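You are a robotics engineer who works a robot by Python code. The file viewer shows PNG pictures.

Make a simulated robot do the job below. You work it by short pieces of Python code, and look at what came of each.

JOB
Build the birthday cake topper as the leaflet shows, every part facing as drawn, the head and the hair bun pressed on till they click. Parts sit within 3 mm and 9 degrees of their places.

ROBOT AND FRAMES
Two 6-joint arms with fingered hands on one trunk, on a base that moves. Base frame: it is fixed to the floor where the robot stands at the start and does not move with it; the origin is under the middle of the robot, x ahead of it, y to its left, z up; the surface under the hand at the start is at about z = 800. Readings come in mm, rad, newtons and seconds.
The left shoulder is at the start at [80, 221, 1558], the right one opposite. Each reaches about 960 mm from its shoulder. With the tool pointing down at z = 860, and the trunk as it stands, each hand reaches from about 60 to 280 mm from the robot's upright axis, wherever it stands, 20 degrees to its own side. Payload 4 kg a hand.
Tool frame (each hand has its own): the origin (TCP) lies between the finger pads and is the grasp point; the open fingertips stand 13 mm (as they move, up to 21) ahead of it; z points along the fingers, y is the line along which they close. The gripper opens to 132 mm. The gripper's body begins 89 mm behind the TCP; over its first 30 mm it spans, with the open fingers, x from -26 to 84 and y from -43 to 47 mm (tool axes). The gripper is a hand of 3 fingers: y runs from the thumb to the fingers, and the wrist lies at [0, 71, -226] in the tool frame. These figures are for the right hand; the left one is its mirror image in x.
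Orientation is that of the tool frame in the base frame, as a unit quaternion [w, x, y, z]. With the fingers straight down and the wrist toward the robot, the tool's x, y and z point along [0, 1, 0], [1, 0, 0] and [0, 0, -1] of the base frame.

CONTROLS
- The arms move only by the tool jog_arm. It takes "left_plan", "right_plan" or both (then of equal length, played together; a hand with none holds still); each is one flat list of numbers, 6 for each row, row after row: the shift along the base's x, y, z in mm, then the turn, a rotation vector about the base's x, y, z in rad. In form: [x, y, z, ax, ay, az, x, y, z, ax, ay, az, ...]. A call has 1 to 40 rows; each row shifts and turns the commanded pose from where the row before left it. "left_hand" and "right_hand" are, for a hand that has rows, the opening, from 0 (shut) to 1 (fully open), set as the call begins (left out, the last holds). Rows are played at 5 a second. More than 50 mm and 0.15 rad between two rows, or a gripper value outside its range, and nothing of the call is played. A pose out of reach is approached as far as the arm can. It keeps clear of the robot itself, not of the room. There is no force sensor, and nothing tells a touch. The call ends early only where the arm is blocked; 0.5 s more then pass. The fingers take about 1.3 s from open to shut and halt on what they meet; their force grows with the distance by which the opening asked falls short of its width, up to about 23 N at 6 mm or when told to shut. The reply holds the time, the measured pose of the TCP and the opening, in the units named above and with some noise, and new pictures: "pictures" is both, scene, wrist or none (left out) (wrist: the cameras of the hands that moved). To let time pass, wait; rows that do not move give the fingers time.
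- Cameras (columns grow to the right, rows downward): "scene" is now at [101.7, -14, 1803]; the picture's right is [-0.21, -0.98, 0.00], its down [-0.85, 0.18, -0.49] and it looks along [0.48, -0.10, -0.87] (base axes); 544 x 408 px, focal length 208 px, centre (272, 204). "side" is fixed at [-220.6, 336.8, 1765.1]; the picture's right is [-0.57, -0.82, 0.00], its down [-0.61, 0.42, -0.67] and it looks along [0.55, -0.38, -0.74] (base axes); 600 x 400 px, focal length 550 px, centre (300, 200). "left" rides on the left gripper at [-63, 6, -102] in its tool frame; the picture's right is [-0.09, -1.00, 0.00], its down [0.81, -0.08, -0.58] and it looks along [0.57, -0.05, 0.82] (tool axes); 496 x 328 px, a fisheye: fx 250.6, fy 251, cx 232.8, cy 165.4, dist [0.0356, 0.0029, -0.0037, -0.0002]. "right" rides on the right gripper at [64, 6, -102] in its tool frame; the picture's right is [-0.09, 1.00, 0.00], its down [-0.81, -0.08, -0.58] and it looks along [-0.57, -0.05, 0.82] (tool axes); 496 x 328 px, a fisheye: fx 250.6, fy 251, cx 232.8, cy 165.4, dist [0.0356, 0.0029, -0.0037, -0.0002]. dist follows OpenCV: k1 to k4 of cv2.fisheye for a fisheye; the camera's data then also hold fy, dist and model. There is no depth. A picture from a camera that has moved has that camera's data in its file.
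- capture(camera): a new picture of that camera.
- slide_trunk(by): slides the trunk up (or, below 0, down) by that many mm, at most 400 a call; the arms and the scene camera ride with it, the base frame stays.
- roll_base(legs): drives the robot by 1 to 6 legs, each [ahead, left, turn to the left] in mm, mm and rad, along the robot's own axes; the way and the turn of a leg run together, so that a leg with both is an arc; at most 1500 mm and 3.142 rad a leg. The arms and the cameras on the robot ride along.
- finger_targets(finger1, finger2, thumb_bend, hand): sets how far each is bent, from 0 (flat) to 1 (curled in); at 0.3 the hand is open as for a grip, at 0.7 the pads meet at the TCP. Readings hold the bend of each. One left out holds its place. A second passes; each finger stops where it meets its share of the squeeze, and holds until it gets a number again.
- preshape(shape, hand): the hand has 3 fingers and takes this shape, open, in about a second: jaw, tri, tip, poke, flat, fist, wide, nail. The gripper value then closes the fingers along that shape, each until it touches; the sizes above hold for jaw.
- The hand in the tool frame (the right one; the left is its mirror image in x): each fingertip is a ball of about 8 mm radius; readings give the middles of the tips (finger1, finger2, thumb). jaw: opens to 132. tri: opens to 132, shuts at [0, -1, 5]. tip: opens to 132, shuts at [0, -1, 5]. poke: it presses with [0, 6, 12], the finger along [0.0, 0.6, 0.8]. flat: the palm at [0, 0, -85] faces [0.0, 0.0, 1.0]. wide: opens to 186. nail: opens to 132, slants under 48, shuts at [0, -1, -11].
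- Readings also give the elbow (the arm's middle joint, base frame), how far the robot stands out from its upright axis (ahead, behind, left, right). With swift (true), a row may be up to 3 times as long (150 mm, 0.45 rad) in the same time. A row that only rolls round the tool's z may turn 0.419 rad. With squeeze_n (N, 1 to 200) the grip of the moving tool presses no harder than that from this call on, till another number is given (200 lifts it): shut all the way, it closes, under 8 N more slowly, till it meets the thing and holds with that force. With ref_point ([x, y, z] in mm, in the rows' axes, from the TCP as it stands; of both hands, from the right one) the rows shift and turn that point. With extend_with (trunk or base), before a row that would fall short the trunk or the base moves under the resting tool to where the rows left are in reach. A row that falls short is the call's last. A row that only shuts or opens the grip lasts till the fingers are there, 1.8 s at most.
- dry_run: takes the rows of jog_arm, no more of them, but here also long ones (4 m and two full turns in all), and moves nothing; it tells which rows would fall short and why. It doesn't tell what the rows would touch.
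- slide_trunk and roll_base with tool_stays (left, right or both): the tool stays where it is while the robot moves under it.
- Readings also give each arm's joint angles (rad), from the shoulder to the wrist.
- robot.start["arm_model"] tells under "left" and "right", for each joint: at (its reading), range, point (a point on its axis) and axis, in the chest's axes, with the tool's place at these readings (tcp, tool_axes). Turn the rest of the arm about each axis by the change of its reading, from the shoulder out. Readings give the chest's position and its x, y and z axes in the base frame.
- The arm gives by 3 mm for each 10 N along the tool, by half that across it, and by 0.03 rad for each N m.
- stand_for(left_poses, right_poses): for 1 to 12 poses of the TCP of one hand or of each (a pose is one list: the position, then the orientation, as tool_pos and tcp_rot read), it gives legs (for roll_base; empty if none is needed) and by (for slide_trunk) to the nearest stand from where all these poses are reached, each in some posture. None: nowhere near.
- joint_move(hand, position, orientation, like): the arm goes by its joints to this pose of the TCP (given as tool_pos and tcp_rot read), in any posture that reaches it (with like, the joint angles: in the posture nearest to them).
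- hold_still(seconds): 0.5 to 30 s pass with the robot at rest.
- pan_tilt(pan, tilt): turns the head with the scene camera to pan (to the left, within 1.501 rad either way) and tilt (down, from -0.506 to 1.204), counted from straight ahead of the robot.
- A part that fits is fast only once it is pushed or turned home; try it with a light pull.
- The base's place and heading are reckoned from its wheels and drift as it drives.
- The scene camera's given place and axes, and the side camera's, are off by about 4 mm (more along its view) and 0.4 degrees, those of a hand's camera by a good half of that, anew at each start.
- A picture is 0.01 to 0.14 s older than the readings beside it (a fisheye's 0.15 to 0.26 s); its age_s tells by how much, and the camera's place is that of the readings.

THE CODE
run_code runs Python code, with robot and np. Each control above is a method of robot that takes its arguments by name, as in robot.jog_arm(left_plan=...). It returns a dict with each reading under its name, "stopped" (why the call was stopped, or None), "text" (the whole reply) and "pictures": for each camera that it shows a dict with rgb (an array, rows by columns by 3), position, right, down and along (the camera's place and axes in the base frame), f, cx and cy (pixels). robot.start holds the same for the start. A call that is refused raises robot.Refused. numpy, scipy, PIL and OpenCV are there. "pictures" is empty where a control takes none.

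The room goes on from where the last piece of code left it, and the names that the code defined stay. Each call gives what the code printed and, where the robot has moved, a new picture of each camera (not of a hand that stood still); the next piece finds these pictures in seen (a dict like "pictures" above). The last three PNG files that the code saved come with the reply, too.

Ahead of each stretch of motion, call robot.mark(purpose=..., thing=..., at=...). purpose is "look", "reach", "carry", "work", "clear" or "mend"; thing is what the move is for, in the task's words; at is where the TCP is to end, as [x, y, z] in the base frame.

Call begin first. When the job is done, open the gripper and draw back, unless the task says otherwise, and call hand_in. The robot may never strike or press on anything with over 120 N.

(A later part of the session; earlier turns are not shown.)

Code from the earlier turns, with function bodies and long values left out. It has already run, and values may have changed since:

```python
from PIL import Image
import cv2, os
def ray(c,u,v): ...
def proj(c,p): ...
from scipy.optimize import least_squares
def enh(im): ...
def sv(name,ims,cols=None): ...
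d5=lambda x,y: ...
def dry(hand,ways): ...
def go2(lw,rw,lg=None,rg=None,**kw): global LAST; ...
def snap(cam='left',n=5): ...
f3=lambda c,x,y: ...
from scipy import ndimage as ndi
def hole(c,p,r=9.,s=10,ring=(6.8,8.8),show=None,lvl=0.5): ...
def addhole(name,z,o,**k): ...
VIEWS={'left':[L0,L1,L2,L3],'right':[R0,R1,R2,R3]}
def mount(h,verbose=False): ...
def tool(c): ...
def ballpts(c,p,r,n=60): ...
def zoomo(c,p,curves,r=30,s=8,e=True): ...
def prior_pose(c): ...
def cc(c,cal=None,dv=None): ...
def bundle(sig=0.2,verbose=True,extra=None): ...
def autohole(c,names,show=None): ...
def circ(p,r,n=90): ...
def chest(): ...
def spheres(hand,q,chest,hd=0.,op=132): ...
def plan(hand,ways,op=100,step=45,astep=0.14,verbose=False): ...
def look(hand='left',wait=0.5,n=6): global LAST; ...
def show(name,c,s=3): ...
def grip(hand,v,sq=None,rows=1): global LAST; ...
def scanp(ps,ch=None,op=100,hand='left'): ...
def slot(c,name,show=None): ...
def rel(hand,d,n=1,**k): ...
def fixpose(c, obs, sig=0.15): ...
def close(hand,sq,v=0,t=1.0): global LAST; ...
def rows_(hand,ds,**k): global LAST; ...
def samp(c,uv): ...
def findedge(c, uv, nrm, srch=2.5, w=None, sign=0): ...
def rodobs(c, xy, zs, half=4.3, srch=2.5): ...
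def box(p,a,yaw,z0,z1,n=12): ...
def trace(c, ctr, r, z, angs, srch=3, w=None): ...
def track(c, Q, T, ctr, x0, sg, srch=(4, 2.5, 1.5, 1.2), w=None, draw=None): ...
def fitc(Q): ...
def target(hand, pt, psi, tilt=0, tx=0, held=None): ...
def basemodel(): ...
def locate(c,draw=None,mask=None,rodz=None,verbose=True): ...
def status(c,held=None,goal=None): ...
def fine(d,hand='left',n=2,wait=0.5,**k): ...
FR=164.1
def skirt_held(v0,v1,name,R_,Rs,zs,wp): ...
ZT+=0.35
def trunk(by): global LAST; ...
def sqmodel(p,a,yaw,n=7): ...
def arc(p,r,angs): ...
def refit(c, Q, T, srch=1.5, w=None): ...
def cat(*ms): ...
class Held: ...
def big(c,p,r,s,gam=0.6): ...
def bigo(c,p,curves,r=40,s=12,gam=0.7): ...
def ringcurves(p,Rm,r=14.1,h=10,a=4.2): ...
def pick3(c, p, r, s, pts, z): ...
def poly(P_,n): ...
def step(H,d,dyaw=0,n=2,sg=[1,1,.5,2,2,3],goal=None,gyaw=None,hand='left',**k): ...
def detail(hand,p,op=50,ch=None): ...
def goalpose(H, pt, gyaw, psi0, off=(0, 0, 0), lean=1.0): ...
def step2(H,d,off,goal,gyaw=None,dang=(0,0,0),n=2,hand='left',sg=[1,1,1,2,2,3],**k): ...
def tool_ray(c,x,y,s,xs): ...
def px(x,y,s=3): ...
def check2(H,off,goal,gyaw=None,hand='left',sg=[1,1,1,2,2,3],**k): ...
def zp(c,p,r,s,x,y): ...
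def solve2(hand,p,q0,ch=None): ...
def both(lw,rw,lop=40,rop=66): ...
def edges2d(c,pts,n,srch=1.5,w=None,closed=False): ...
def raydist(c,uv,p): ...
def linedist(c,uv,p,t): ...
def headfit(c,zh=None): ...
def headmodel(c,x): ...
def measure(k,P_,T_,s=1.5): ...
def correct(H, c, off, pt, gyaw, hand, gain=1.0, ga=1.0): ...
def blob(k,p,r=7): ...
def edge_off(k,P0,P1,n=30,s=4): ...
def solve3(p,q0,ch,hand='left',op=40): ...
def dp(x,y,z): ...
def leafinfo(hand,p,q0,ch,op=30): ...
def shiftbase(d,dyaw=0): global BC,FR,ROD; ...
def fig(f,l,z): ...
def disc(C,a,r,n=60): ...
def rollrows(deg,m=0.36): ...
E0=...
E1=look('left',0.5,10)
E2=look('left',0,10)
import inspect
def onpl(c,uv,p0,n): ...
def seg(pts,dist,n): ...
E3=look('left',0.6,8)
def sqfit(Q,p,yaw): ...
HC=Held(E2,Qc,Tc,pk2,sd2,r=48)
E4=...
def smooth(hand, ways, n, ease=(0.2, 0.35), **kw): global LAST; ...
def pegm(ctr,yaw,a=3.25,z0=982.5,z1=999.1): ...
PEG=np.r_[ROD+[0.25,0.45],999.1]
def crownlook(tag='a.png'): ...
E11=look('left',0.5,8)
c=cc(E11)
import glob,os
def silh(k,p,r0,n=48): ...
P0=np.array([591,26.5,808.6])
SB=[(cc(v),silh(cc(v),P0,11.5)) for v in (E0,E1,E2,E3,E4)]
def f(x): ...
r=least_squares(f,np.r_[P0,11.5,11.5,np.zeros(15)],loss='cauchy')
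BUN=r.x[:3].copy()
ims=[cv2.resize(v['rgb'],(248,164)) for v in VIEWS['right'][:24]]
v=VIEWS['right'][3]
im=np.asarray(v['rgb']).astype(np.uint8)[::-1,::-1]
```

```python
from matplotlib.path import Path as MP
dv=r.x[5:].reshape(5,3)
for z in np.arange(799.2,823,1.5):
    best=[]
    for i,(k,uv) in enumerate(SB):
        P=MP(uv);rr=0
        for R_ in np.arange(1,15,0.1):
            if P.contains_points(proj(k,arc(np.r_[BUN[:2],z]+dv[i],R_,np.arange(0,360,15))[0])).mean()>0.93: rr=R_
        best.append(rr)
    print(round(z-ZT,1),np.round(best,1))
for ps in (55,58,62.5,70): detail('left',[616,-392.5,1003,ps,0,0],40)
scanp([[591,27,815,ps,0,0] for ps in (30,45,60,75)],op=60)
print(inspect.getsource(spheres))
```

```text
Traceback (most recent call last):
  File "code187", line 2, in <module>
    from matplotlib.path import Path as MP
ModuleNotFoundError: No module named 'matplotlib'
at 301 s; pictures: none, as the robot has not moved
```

```python
dv=r.x[5:].reshape(5,3)
for z in np.arange(799.2,823,1.5):
    best=[]
    for i,(k,uv) in enumerate(SB):
        P=uv.astype(np.float32).reshape(-1,1,2);rr=0
        for R_ in np.arange(1,15,0.1):
            if np.mean([cv2.pointPolygonTest(P,(float(a),float(b)),False)>=0 for a,b in proj(k,arc(np.r_[BUN[:2],z]+dv[i],R_,np.arange(0,360,15))[0])])>0.9: rr=R_
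        best.append(rr)
    print(round(z-ZT,1),np.round(best,1))
for ps in (55,58,62.5,70): detail('left',[616,-392.5,1003,ps,0,0],40)
scanp([[591,27,815,ps,0,0] for ps in (30,45,60,75)],op=60)
```

```text
0.1 [9.3 9.4 9.4 9.3 9.4]
1.6 [10.2 10.3 10.4 10.3 10.3]
3.1 [10.9 11.  11.  10.9 10.9]
4.6 [11.2 11.2 11.3 11.3 11.2]
6.1 [11.4 11.5 11.4 11.3 11.3]
7.6 [11.5 11.5 11.5 11.5 11.3]
9.1 [11.4 11.5 11.4 11.4 11.3]
10.6 [11.2 11.3 11.3 11.3 11.3]
12.1 [11.  11.1 11.1 11.1 11. ]
13.6 [10.4 10.7 10.6 10.6 10.5]
15.1 [ 9.7 10.  10.   9.8  9.8]
16.6 [8.7 8.7 8.8 8.8 8.7]
18.1 [7.3 6.8 7.  7.1 7.4]
19.6 [6.  4.9 5.2 5.6 5.9]
21.1 [4.6 3.1 3.3 4.  4.4]
22.6 [3.3 1.1 1.4 2.3 3. ]
[616, -392.5, 1003, 55, 0, 0] e 0 m 0.35 3 arm 11.0 body,cam,tips,knuckles [ 57.  18.  75. 104.  64.  44. 121.] [-0.71  0.7   0.7   0.71 -1.34  1.59]
[616, -392.5, 1003, 58, 0, 0] e 0 m 0.39 3 arm 14.0 body,cam,tips,knuckles [ 57.  16.  76. 103.  68.  46. 118.] [-0.71  0.68  0.74  0.71 -1.31  1.64]
[616, -392.5, 1003, 62.5, 0, 0] e 0 m -0.71 3 arm 19.0 body,cam,tips,knuckles [ 57.  15.  78. 101.  72.  51. 113.] [-0.72  1.2  -0.36  0.95 -0.86  1.22]
[616, -392.5, 1003, 70, 0, 0] e 0 m 0.5 3 arm 27.0 body,cam,tips,knuckles [ 57.  12.  82.  97.  81.  58. 106.] [-0.72  0.61  0.85  0.67 -1.22  1.85]
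[591, 27, 815, 30, 0, 0] err 0 margin 0.32 5 [ 39. 568. 207.] [ 0.01  0.28  0.79  0.36 -1.68  0.51]
[591, 27, 815, 45, 0, 0] err 0 margin 0.39 5 [ 52. 580. 211.] [ 0.04  0.24  0.86  0.48 -1.62  0.7 ]
[591, 27, 815, 60, 0, 0] err 0 margin 0.48 5 [ 66. 573. 213.] [ 0.07  0.19  0.93  0.59 -1.53  0.89]
[591, 27, 815, 75, 0, 0] err 0 margin 0.59 5 [ 62. 567. 215.] [ 0.09  0.13  1.01  0.67 -1.41  1.08]
at 301 s; pictures: none, as the robot has not moved
```

```python
PS=60.;yv=np.array([np.cos(np.radians(PS)),np.sin(np.radians(PS)),0])
g=np.r_[BUN[:2],820]-2*yv-np.array([-1.0,-0.5,1.5])
ways=[[617,-392,1012,62,0,0],[603,-330,1022,61,0,0],[588,-120,930,PS,0,0],[g[0],g[1]-2,858,PS,0,0],[*g,PS,0,0]]
ok=plan('left',ways,op=100)
if ok:
    LAST=robot.preshape(shape='jaw',hand='left');print(LAST['left_fingertips'],LAST['stopped'])
    robot.mark(purpose='reach',thing='hair bun',at=[float(g[0]),float(g[1]),815])
    smooth('left',ways,24,ease=(0.2,0.35),left_hand=0.38)
    F0=look('left',0.6,8);k=cc(F0)
    im=bigo(k,BUN,[(arc(np.r_[BUN[:2],ZT+7.6],11.5,np.arange(0,360,8))[0],(0,255,0))],r=70,s=6.5)
    Image.fromarray(im).save('a.png')
```

```text
13 rows; clear [ 12. 154. 133.] err 0.2 q [ 0.07  0.18  0.95  0.59 -1.54  0.9 ] | every row is in reach
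[[-12.1, 71.6, 5.6], [12.7, 70.9, 5.6], [-0.4, -74.0, 4.3]] None
max row 27.5 0.01
t 307.4 stop None pos [589.4, 25.7, 821.1] dpos [-1.78 -0.13  2.6 ] drot [ 0.33 -0.09 -0.49] open 49.0 chest [137.7, -125.0, 1584.3] q [ 0.06  0.15  1.    0.59 -1.55  0.92]
look [589.63  25.57 821.08] d [-1.55 -0.27  2.58] drot [ 0.22 -0.05 -0.44] open 49.0 tips [[-12.2, 33.1, 4.9], [11.8, 33.8, 5.5], [0.0, -34.2, 3.6]] chest z 1584.3
at 308 s; pictures: scene, left, side, a.png
```

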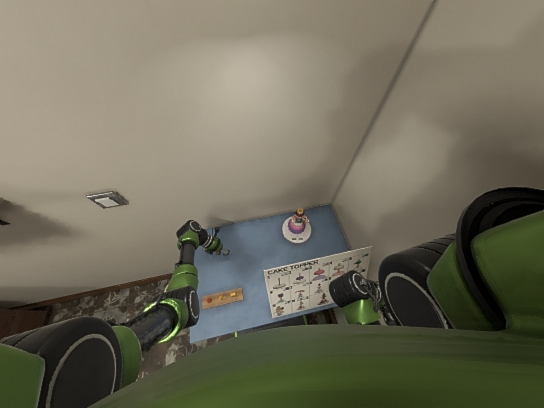

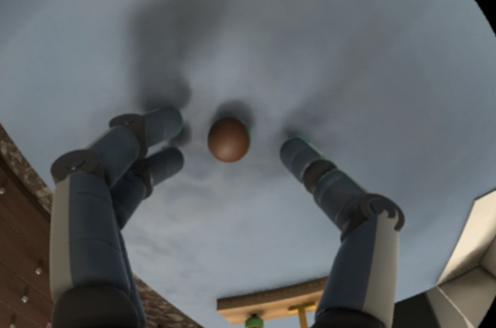

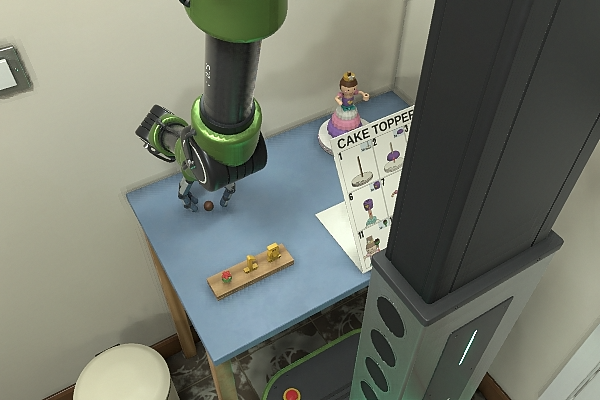

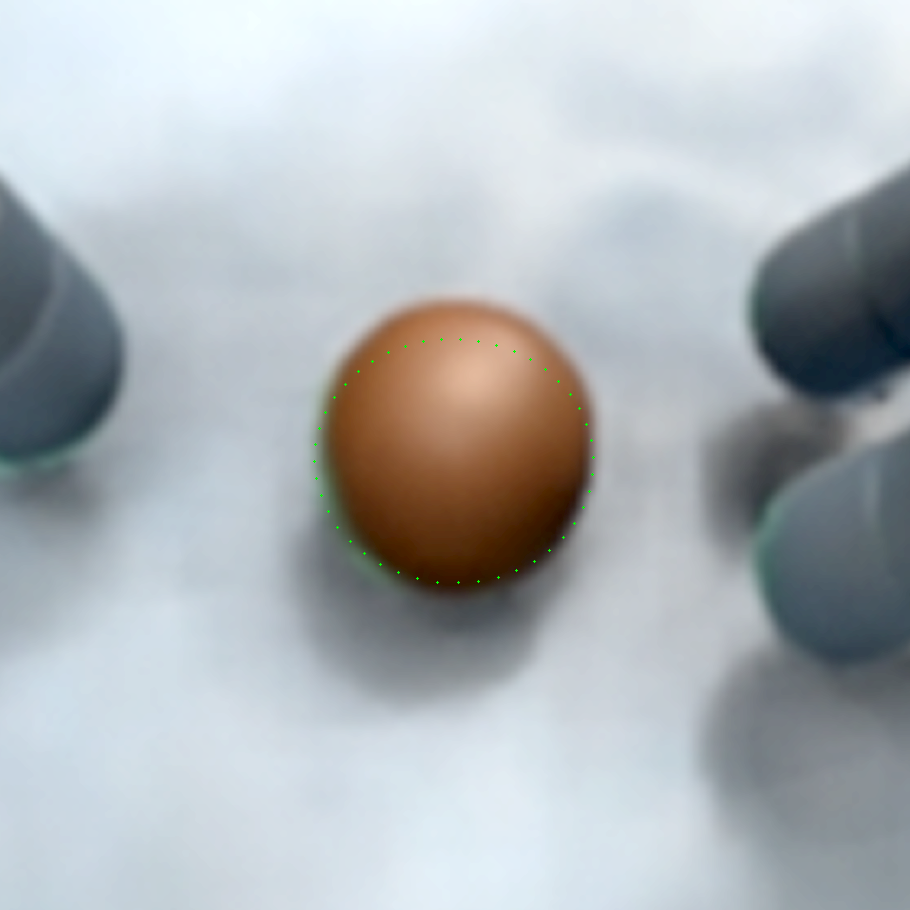

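```python
def fitbun(k,p0,free_z=False,mask=None,uv=None,verbose=True):
    uv=silh(k,p0,11.8) if uv is None else uv
    if mask is not None: uv=uv[mask(uv)]
    d0=np.array([ray(k,*u) for u in uv]);S=np.array([1/11.58,1/11.58,1/13.34]);d=d0*S;d/=np.linalg.norm(d,axis=1)[:,None]
    def f(x):
        o=(x[:3]-k['position'])*S;return np.r_[(np.linalg.norm(np.cross(d,o),axis=1)-1-x[3]/11.5)*11.5/0.25,(x[2]-p0[2])/(3 if free_z else 0.01),x[3]/0.3]
    r=least_squares(f,np.r_[p0,0],loss='cauchy')
    if verbose: print('bun',r.x,'mad',np.median(np.abs(r.fun))*.25,'in tool',k['Rt'].T@(r.x[:3]-k['tcp']))
    return r.x[:3],uv
k=cc(F0);b,uv=fitbun(k,BUN);b2,_=fitbun(k,BUN,True)
```

```text
bun [590.71  27.56 806.97  -0.06] mad 0.12366736969056019 in tool [ 0.06  2.21 14.11]
bun [590.88  27.47 807.31  -0.09] mad 0.12269090382306444 in tool [-0.13  2.22 13.77]
at 308 s; pictures: none, as the robot has not moved
```

```python
rows_('left',[(0,0,-2.2),(0,0,-1.8),(0,0,-1.2)],left_hand=0.27)
F1=look('left',0.5,8);k=cc(F1);b,uv=fitbun(k,np.r_[b[:2],806.97])
close('left',14)
F2=look('left',0,8);k=cc(F2)
sv('a.png',[big(cc(F1),b,55,6.9)[::-1,::-1],big(k,b,55,6.9)[::-1,::-1]])
```

```text
t 309.2 stop None pos [589.4, 25.3, 814.9] dpos [-1.78 -0.53  1.6 ] drot [ 0.22 -0.06 -0.49] open 36.0 chest [137.6, -125.0, 1584.3] q [ 0.06  0.17  0.97  0.59 -1.53  0.9 ]
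look [589.52  25.43 814.32] d [-1.66 -0.4   1.02] drot [ 0.2  -0.05 -0.41] open 36.9 tips [[-12.2, 26.3, 4.6], [12.0, 25.2, 5.5], [0.4, -27.1, 4.2]] chest z 1584.3
bun [591.18  26.98 806.97   0.01] mad 0.10856444550360306 in tool [-0.66  2.15  7.36]
t 311.4 stop None pos [589.0, 25.4, 814.7] dpos [-2.18 -0.43  1.4 ] drot [ 0.22 -0.06 -0.49] open 17.2 chest [137.7, -125.0, 1584.3] q [ 0.06  0.16  0.97  0.59 -1.53  0.9 ]
[[-12.0, 17.6, 4.4], [12.5, 12.9, 3.8], [0.2, -14.9, 3.0]] [0.65, 0.67, 0.65]
   312.4 16.7 [[-12.0, 17.6, 4.4], [12.5, 12.9, 3.8], [0.2, -14.9, 3.0]] [589.1, 25.4, 814.8]
   312.9 16.7 [[-12.0, 17.6, 4.4], [12.5, 12.9, 3.8], [0.2, -14.9, 3.0]] [589.1, 25.4, 814.8]
look [589.52  25.44 814.42] d [-1.66 -0.4   1.12] drot [ 0.2  -0.05 -0.41] open 16.7 tips [[-12.0, 17.6, 4.4], [12.5, 12.9, 3.8], [0.2, -14.9, 3.0]] chest z 1584.3
at 313 s; pictures: scene, left, side, a.png
```

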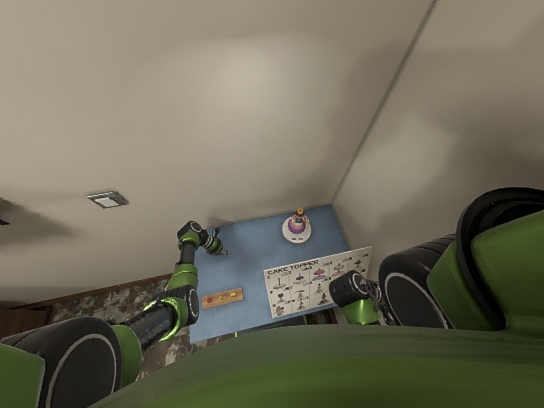

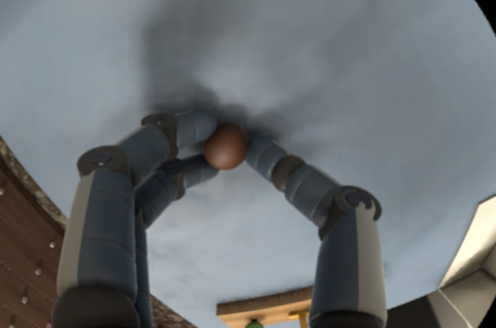

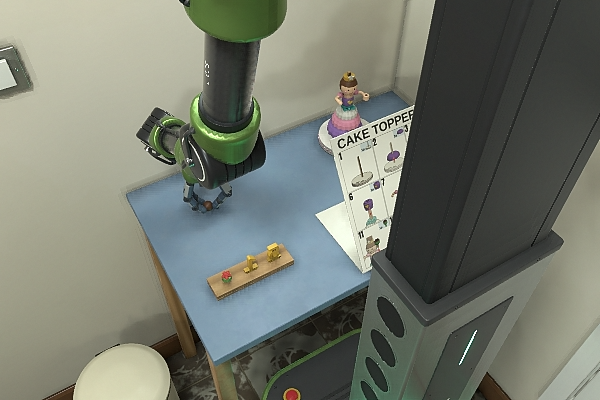

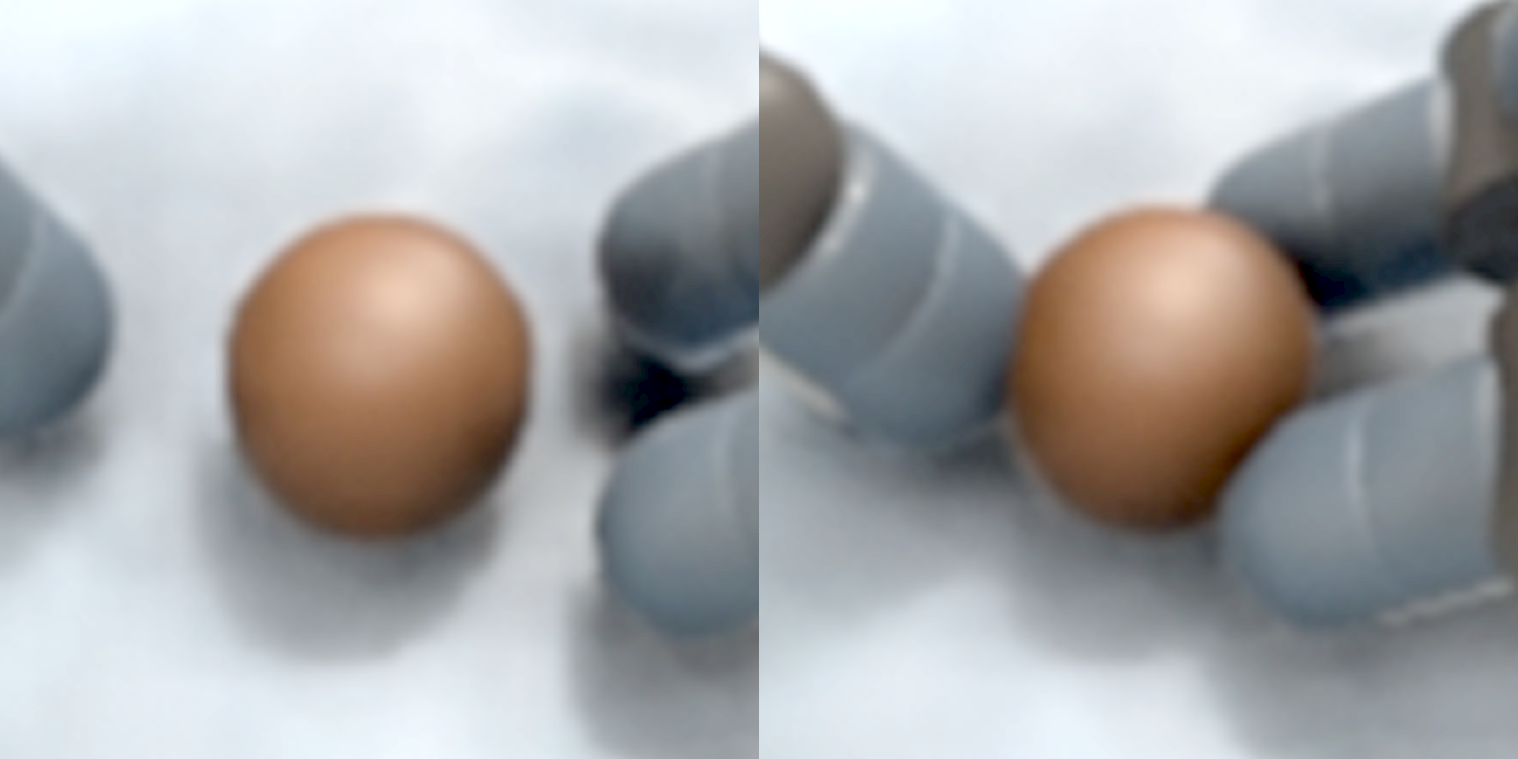

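```python
def bunmask(k,p):
    u0=proj(k,p)
    def m(uv):
        a=np.degrees(np.arctan2(uv[:,1]-u0[1],-(uv[:,0]-u0[0])))   # angle in the flipped picture, up = +90
        return ((a>78)&(a<138))|((a<-75)&(a>-165))|((a>-8)&(a<12))
    return m
k=cc(F2);p0=np.r_[b[:2]+1.8*yv[:2],806.97];b2,uv2=fitbun(k,p0,mask=bunmask(k,p0));b2,uv2=fitbun(k,b2,mask=bunmask(k,b2))
BH=k['Rt'].T@(b2-k['tcp']);KB=k;BB=b2.copy()
robot.mark(purpose='carry',thing='hair bun',at=[616,-393,1003])
rows_('left',[(0,0,d) for d in (1,1.2,1.5,2,3,4,4)])
F3=look('left',0.5,8)
def bunheld(v,free=True):
    k=dict(KB);k['rgb']=v['rgb'];p,uv=fitbun(k,BB,free,mask=bunmask(k,BB));return k['Rt'].T@(p-k['tcp']),zoomo(k,BB,[(uv,(255,255,0)),(uv2,(255,0,0))],r=50,s=7.6)[::-1,::-1]
h0,i0=bunheld(F2);h,i1=bunheld(F3);sv('a.png',[i0,i1])
```

```text
bun [591.34  28.5  806.97   0.01] mad 0.1563254702938979 in tool [-0.02  3.54  7.46]
bun [591.42  28.67 806.97   0.06] mad 0.08634282560679887 in tool [-0.01  3.72  7.46]
t 314.8 stop None pos [589.8, 25.4, 830.9] dpos [-1.38 -0.43  0.9 ] drot [ 0.19 -0.17 -0.49] open 15.7 chest [137.6, -125.0, 1584.3] q [ 0.06  0.13  1.06  0.59 -1.59  0.94]
look [589.64  26.02 830.74] d [-1.55  0.19  0.74] drot [ 0.26 -0.04 -0.48] open 15.7 tips [[-11.7, 15.6, 4.8], [12.0, 11.9, 4.4], [0.2, -14.9, 3.0]] chest z 1584.3
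bun [591.58  28.53 807.36  -0.01] mad 0.11214552382581738 in tool [-0.21  3.68  7.07]
bun [591.58  28.53 807.36  -0.01] mad 0.11214552382581738 in tool [-0.21  3.68  7.07]
at 315 s; pictures: scene, left, side, a.png
```

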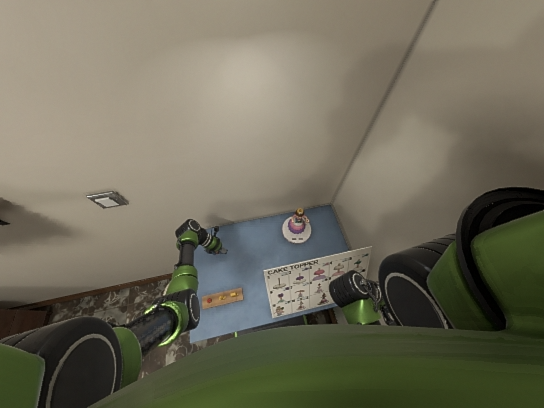

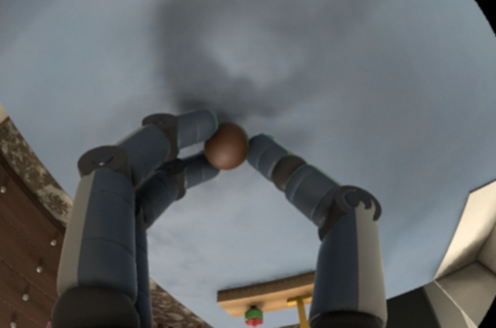

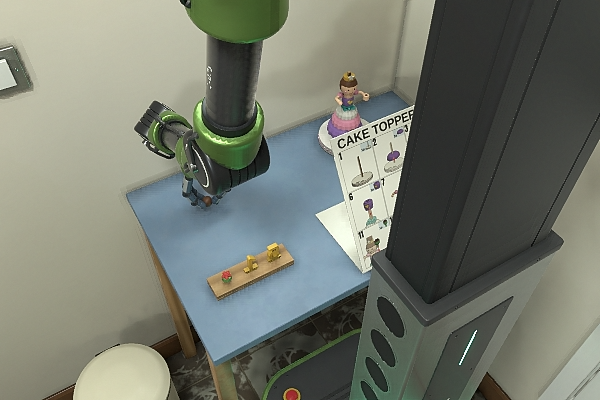

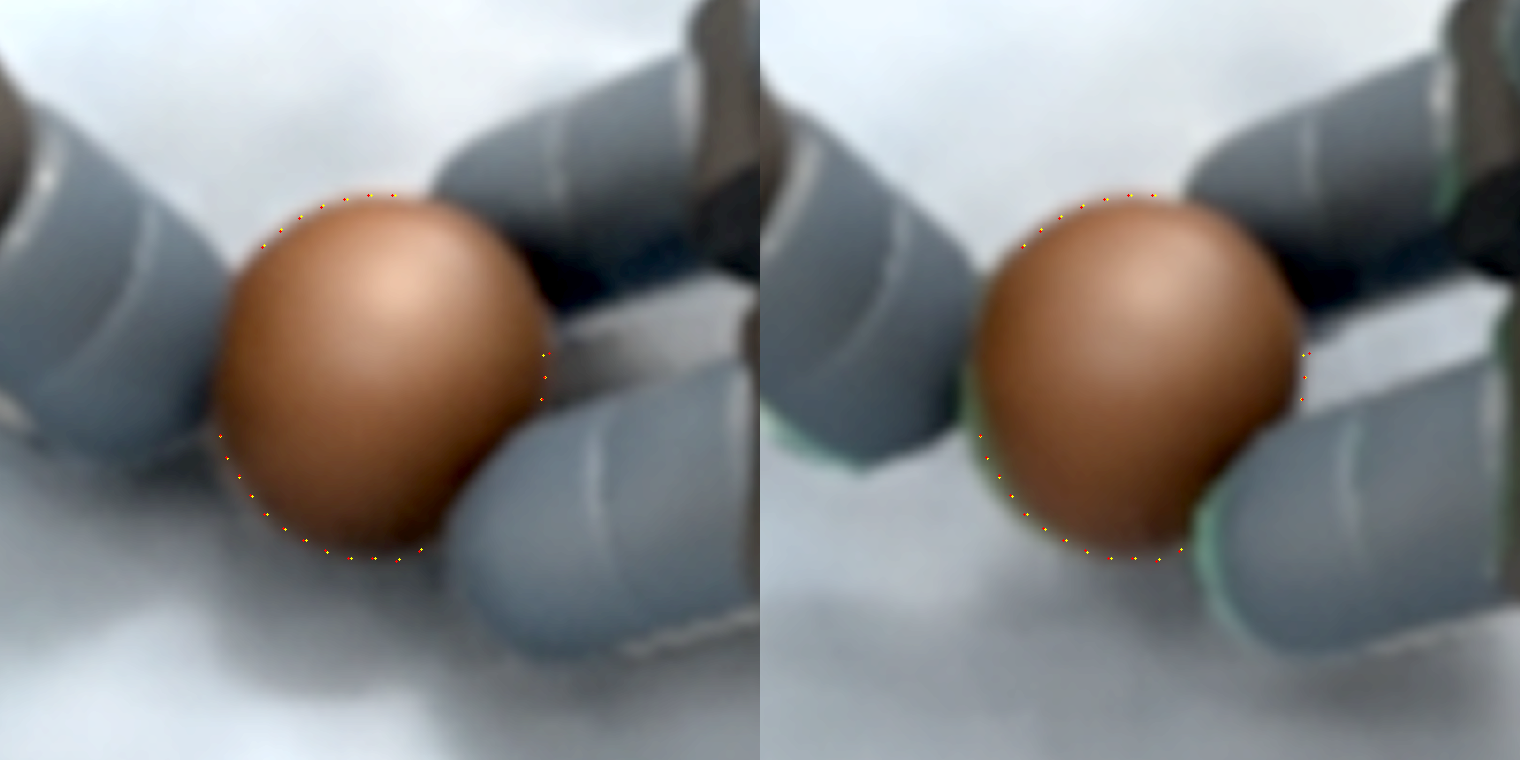

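```python
def bunheld(v,free=True):
    k=dict(KB);k['rgb']=v['rgb'];k['raw']=v
    for key in [x for x in k if x.startswith('_')]: del k[key]
    p,uv=fitbun(k,BB,free,mask=bunmask(k,BB));return k['Rt'].T@(p-k['tcp']),zoomo(k,BB,[(uv,(255,255,0)),(uv2,(255,0,0))],r=50,s=7.6)[::-1,::-1]
h0,i0=bunheld(F2);h,i1=bunheld(F3);bunheld(F3,False);sv('a.png',[i0,i1])
```

```text
bun [591.58  28.53 807.36  -0.01] mad 0.11214552382581738 in tool [-0.21  3.68  7.07]
bun [591.35  28.   807.26  -0.  ] mad 0.08390884089553749 in tool [-0.28  3.11  7.17]
bun [591.2   28.08 806.97   0.03] mad 0.08322828364628557 in tool [-0.11  3.11  7.46]
at 315 s; pictures: a.png
```

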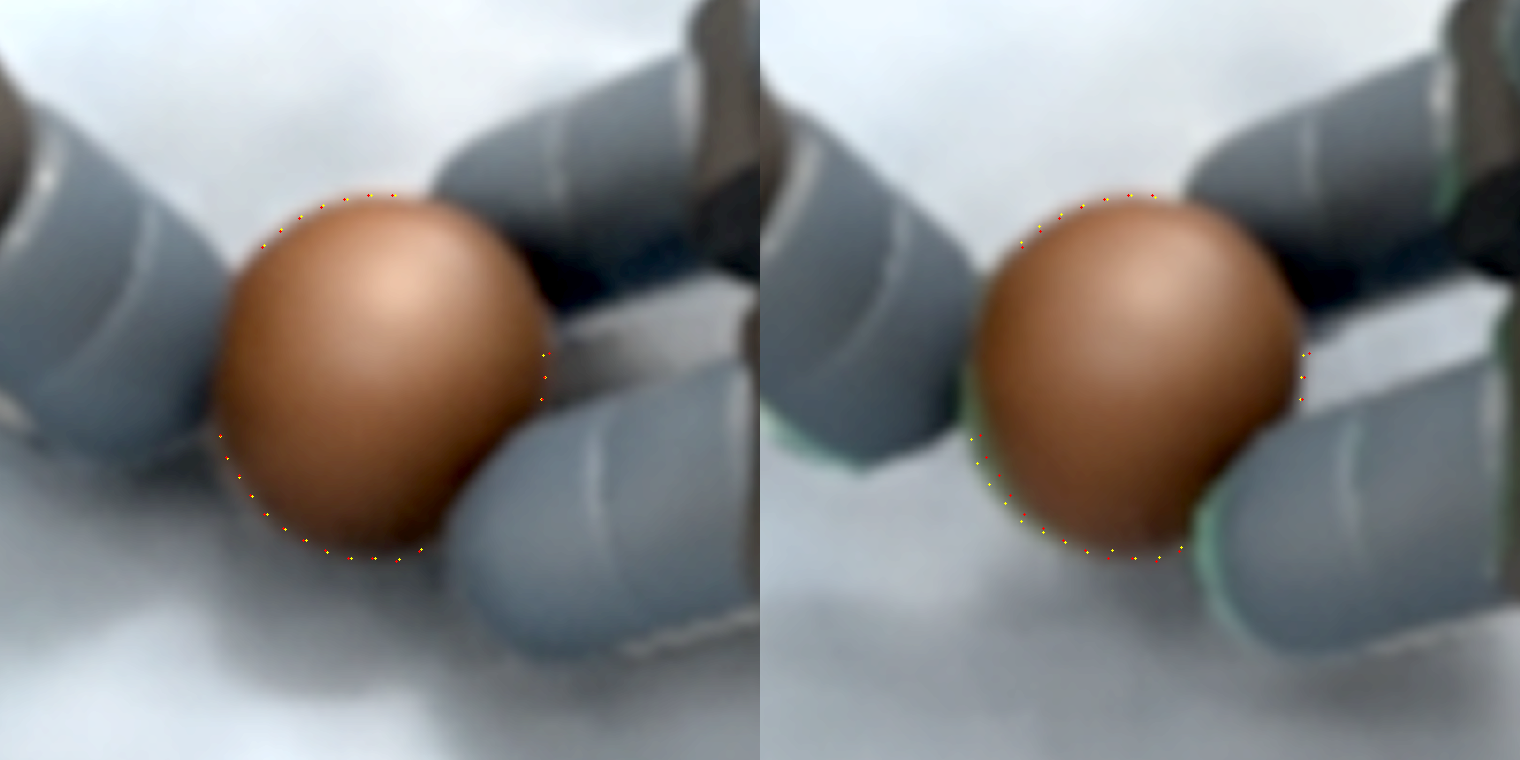

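```python
k=cc(F3);W=lambda p:k['tcp']+k['Rt']@np.array(p,float)
tips=F3['read']['left_fingertips']
im=bigo(k,W([0,3,6]),[(ballpts(k,W(t),8),(0,255,0)) for t in tips]+[(ballpts(k,W([12,15.6,4.6]),8),(255,0,0))],r=55,s=8,gam=0.7)
Image.fromarray(im).save('a.png')
c=cc(E11);fd=np.array([np.cos(np.radians(FR)),np.sin(np.radians(FR)),0]);ld=np.cross([0,0,1],fd)
def star(rf,zc=993.1,R=7,r=3):
    a=np.radians(90+36*np.arange(11));rr=np.where(np.arange(11)%2==0,R,r);P=np.r_[616.2,-392.35,zc]+rf*fd+(rr*np.cos(a))[:,None]*ld+(rr*np.sin(a))[:,None]*[0,0,1];return poly(P,80)[0]
im=bigo(c,np.r_[PEG[:2],993]+12*fd,[(star(12),(0,255,0)),(star(14.5),(255,0,0))],r=24,s=18)
Image.fromarray(im).save('b.png')
```

```text
at 315 s; pictures: a.png, b.png
```

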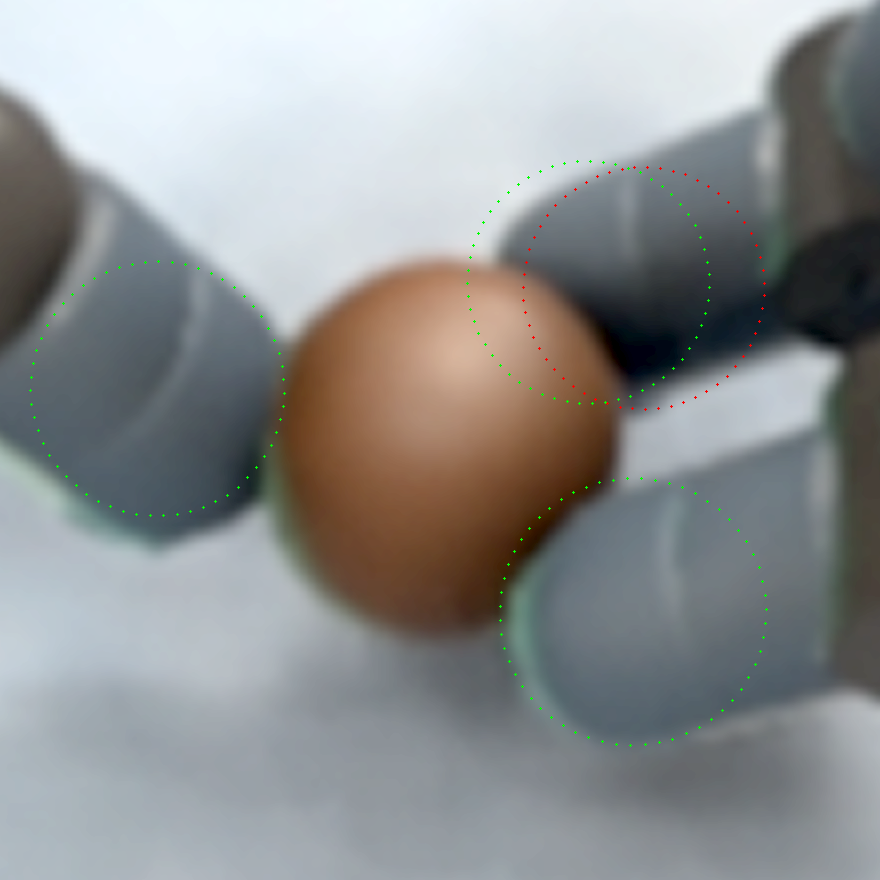

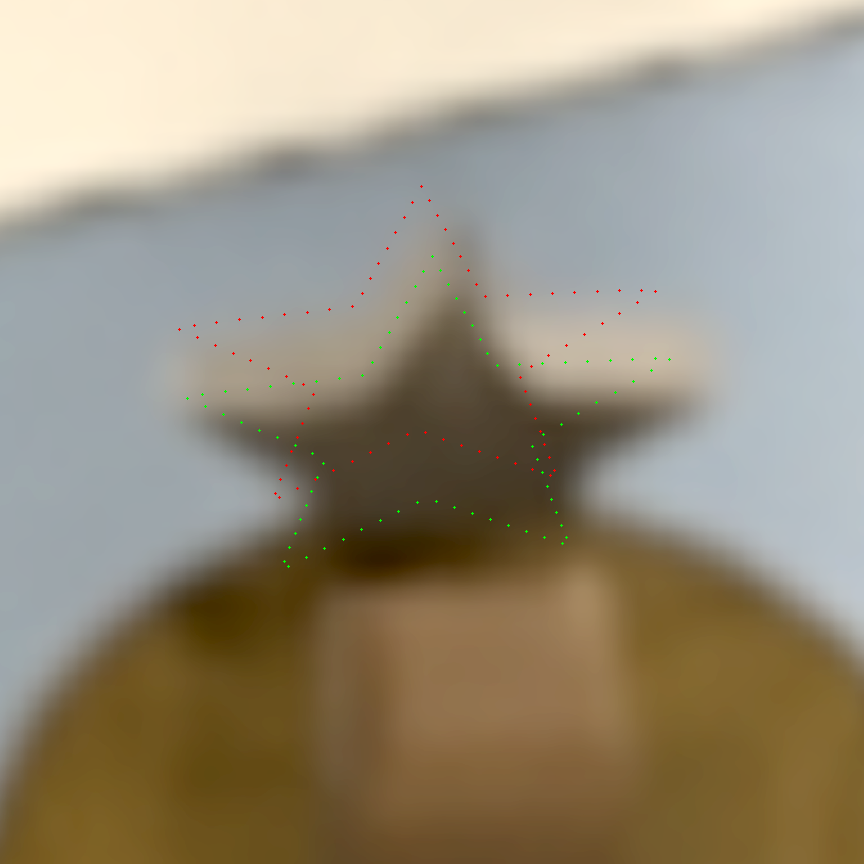

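```python
BH=np.array([-0.1,3.1,7.46]);PEG=np.array([616.2,-392.35,997.8])
gp=target('left',np.r_[PEG[:2],PEG[2]+10+7.8],56,0,0,held=BH);gp[:3]-=[-1.5,-0.4,1.9];gp[3]+=0.45;print(gp)
ways=[[591,15,875,PS,0,0],[592,-190,990,59,0,0],[608,-340,1029,57.5,0,0],gp]
if plan('left',ways,op=30):
    smooth('left',ways,28)
    F4=look('left',0.6,8);dr=[];c=locate(F4,dr);h,i1=bunheld(F4,False)
    print('bun bottom - peg',c['tcp']+c['Rt']@(h+[0,0,7.8])-PEG)
    im=bigo(c,np.r_[PEG[:2],1000],[(arc(np.r_[PEG[:2],988.4],13.6,np.arange(0,360,8))[0],(0,255,0)),(pegm(PEG,FR,3.4,988.4,997.8),(255,0,0)),(ballpts(c,np.r_[PEG[:2],961.5],21.6),(255,255,0))],r=48,s=7.9)
    sv('a.png',[im,i1])
```

```text
[ 615.88 -394.46 1021.16   56.45    0.      0.  ]
12 rows; clear [ 12. 156. 138.] err 0.2 q [-0.72  0.69  0.78  0.7  -1.37  1.66] | every row is in reach
max row 22.1 0.005
t 322.2 stop None pos [613.7, -395.7, 1022.9] dpos [-2.18 -1.24  1.74] drot [ 0.25  0.04 -0.42] open 14.8 chest [138.5, -127.8, 1584.6] q [-0.72  0.66  0.84  0.69 -1.39  1.68]
look [ 614.51 -395.32 1023.4 ] d [-1.38 -0.86  2.24] drot [ 0.26  0.05 -0.37] open 14.8 tips [[-12.2, 15.3, 5.5], [12.0, 11.9, 4.4], [0.2, -15.8, 3.5]] chest z 1584.6
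locate [ 0.17  0.41 -0.07 -0.   -0.01 -0.01] sd [0.36 0.37 0.29] n 93 mad 0.121 tcp [ 614.7  -394.9  1023.32]
bun [590.72  28.08 806.97  -0.3 ] mad 0.06577208375364266 in tool [0.3  2.86 7.46]
bun bottom - peg [-0.17  0.06 10.27]
at 323 s; pictures: scene, left, side, a.png
```

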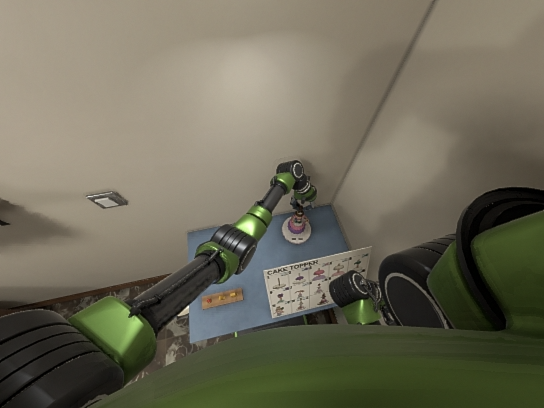

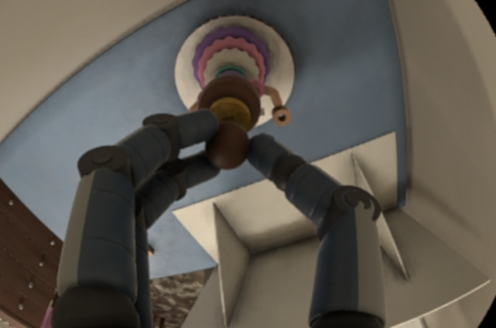

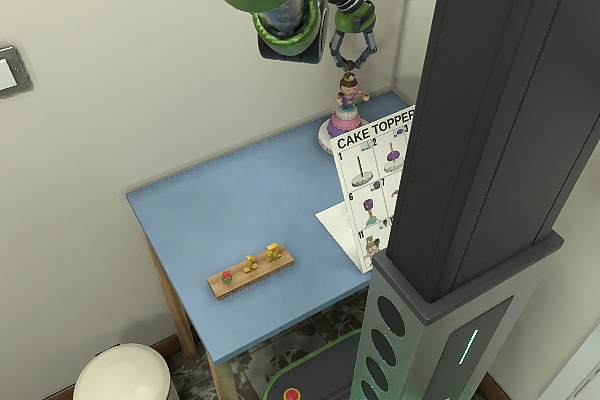

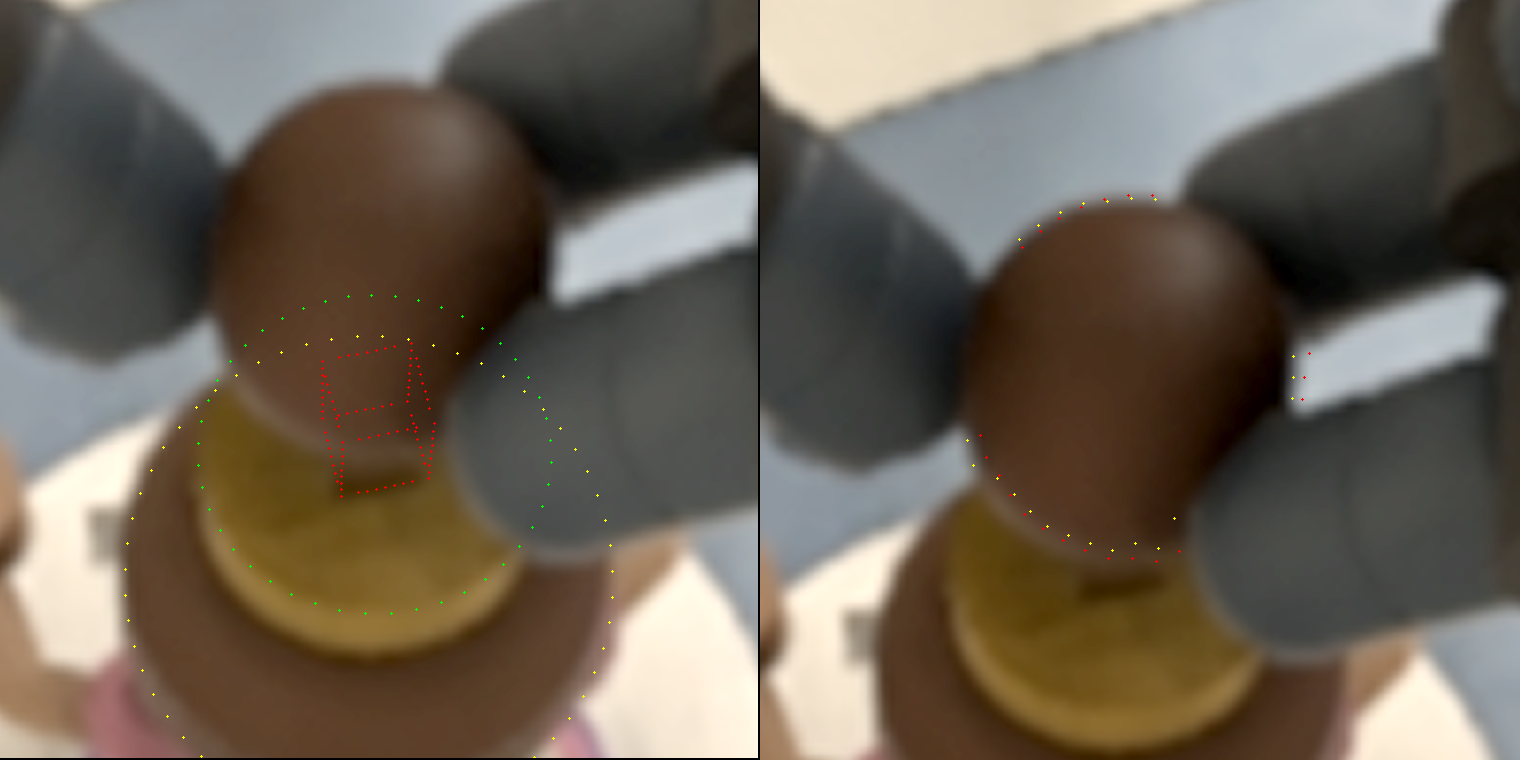

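```python
def bunlook():
    v=look('left',0.6,10);c=locate(v)
    k=dict(KB);k['rgb']=v['rgb'];k['raw']=v
    u0=proj(k,BB)
    def m(uv):
        a=np.degrees(np.arctan2(uv[:,1]-u0[1],-(uv[:,0]-u0[0])));return ((a>78)&(a<138))|((a<-150)&(a>-168))|((a>-8)&(a<12))
    p,uv=fitbun(k,BB,False,mask=m);h=k['Rt'].T@(p-k['tcp'])
    print('bun bottom - peg',c['tcp']+c['Rt']@(h+[0,0,7.8])-PEG)
    im=bigo(c,np.r_[PEG[:2],995],[(arc(np.r_[PEG[:2],988.4],13.6,np.arange(0,360,8))[0],(0,255,0)),(ballpts(c,np.r_[PEG[:2],961.5],21.6),(255,255,0))],r=48,s=7.9)
    sv('a.png',[im,zoomo(k,BB,[(uv,(255,255,0)),(uv2,(255,0,0))],r=50,s=7.6)[::-1,::-1]]);return v
rows_('left',[(0,0,-d) for d in (2,3,2.5,2,1.5,1.2,1,1)])
F5=bunlook()
```

```text
t 324.6 stop None pos [614.5, -394.8, 1009.4] dpos [-1.38 -0.34  2.44] drot [ 0.25  0.04 -0.42] open 14.8 chest [138.5, -127.8, 1584.6] q [-0.72  0.67  0.78  0.7  -1.35  1.65]
look [ 614.9  -394.94 1008.99] d [-0.98 -0.47  2.03] drot [ 0.25  0.06 -0.36] open 14.8 tips [[-12.2, 15.3, 5.5], [12.0, 11.9, 4.4], [0.2, -15.8, 3.5]] chest z 1584.6
locate [-0.53  0.2   0.57 -0.    0.03  0.01] sd [0.38 0.35 0.31] n 90 mad 0.104 tcp [ 614.32 -394.75 1009.59]
bun [590.66  28.15 806.97  -0.34] mad 0.05095488683921612 in tool [0.38 2.89 7.46]
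bun bottom - peg [-0.61  0.28 -3.46]
at 325 s; pictures: scene, left, side, a.png
```

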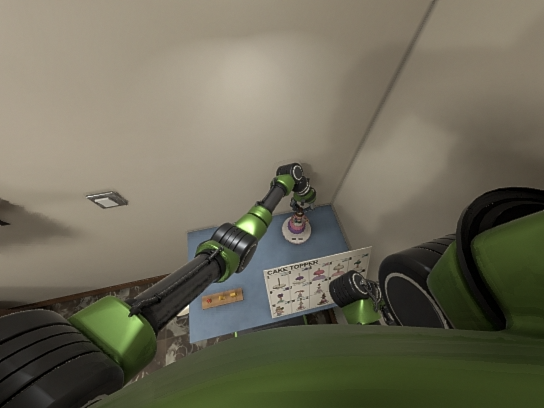

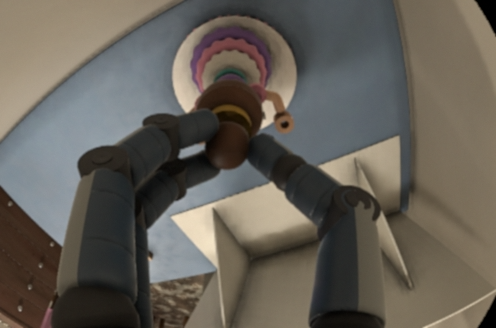

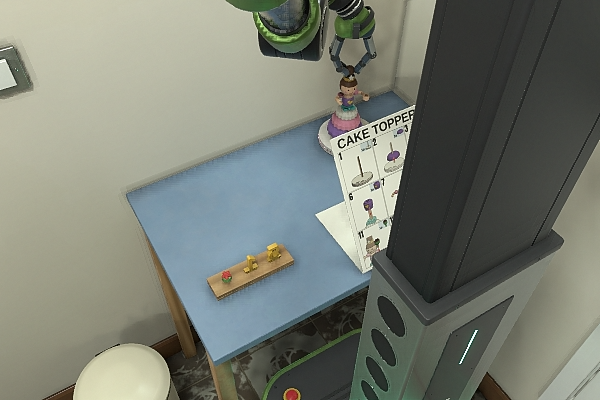

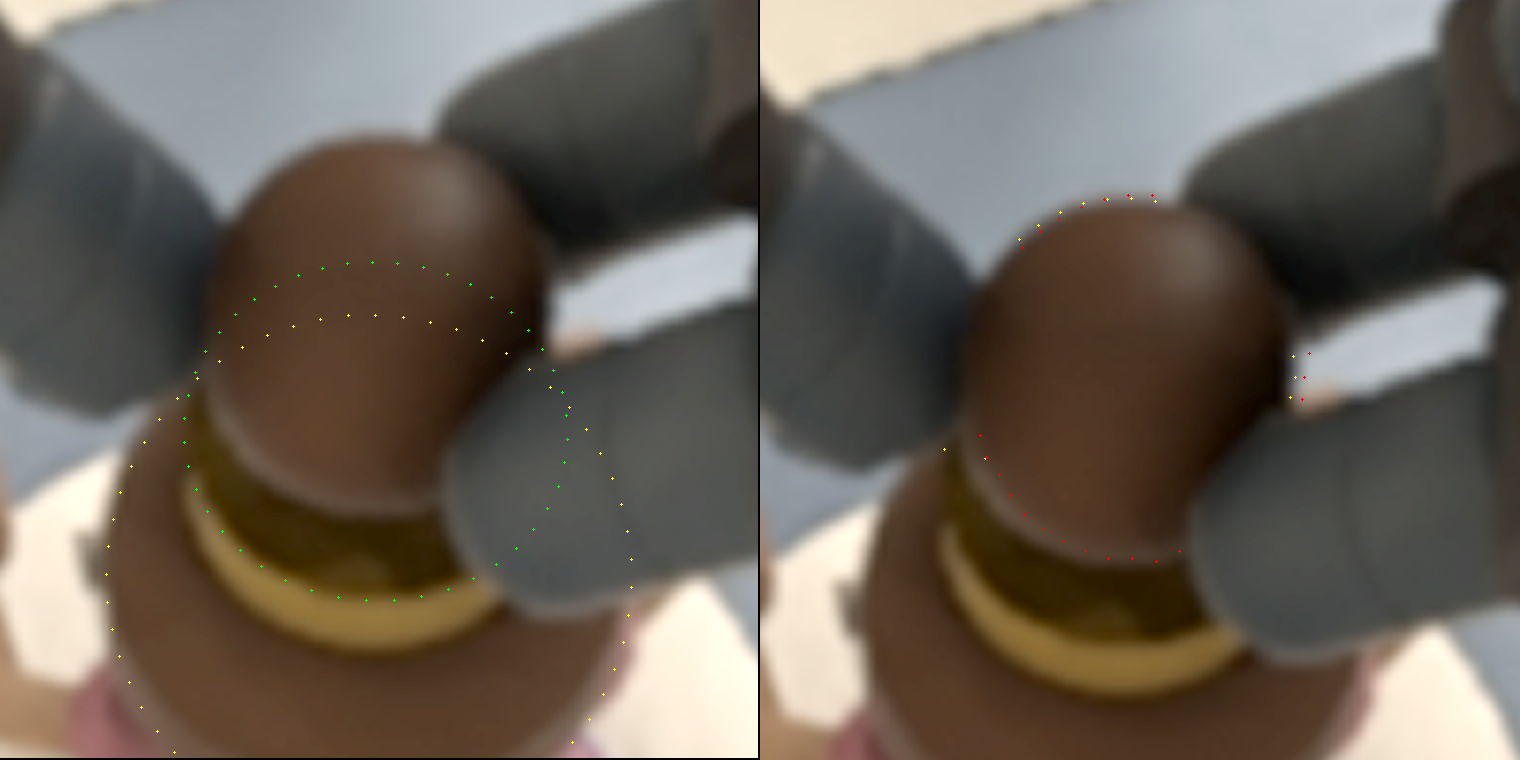

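```python
rows_('left',[(0.15,-0.1,-1.5),(0,0,-1.5),(0,0,-1.5),(0,0,-1.2)])
F6=bunlook()
```

```text
t 326.2 stop None pos [614.2, -394.7, 1004.1] dpos [-1.83 -0.14  2.84] drot [ 0.11 -0.03 -0.42] open 14.8 chest [138.3, -127.7, 1584.7] q [-0.72  0.68  0.75  0.7  -1.34  1.63]
look [ 614.72 -395.13 1004.29] d [-1.31 -0.57  3.03] drot [ 0.26  0.04 -0.36] open 14.8 tips [[-12.2, 15.3, 5.5], [12.0, 11.9, 4.4], [0.2, -15.8, 3.5]] chest z 1584.7
locate [-0.26  0.09  0.04 -0.    0.01  0.01] sd [0.34 0.35 0.28] n 86 mad 0.106 tcp [ 614.43 -395.06 1004.34]
bun [590.68  28.4  806.97  -0.18] mad 0.06973234615634862 in tool [0.5  3.12 7.46]
bun bottom - peg [-0.45  0.22 -8.71]
at 327 s; pictures: scene, left, side, a.png
```

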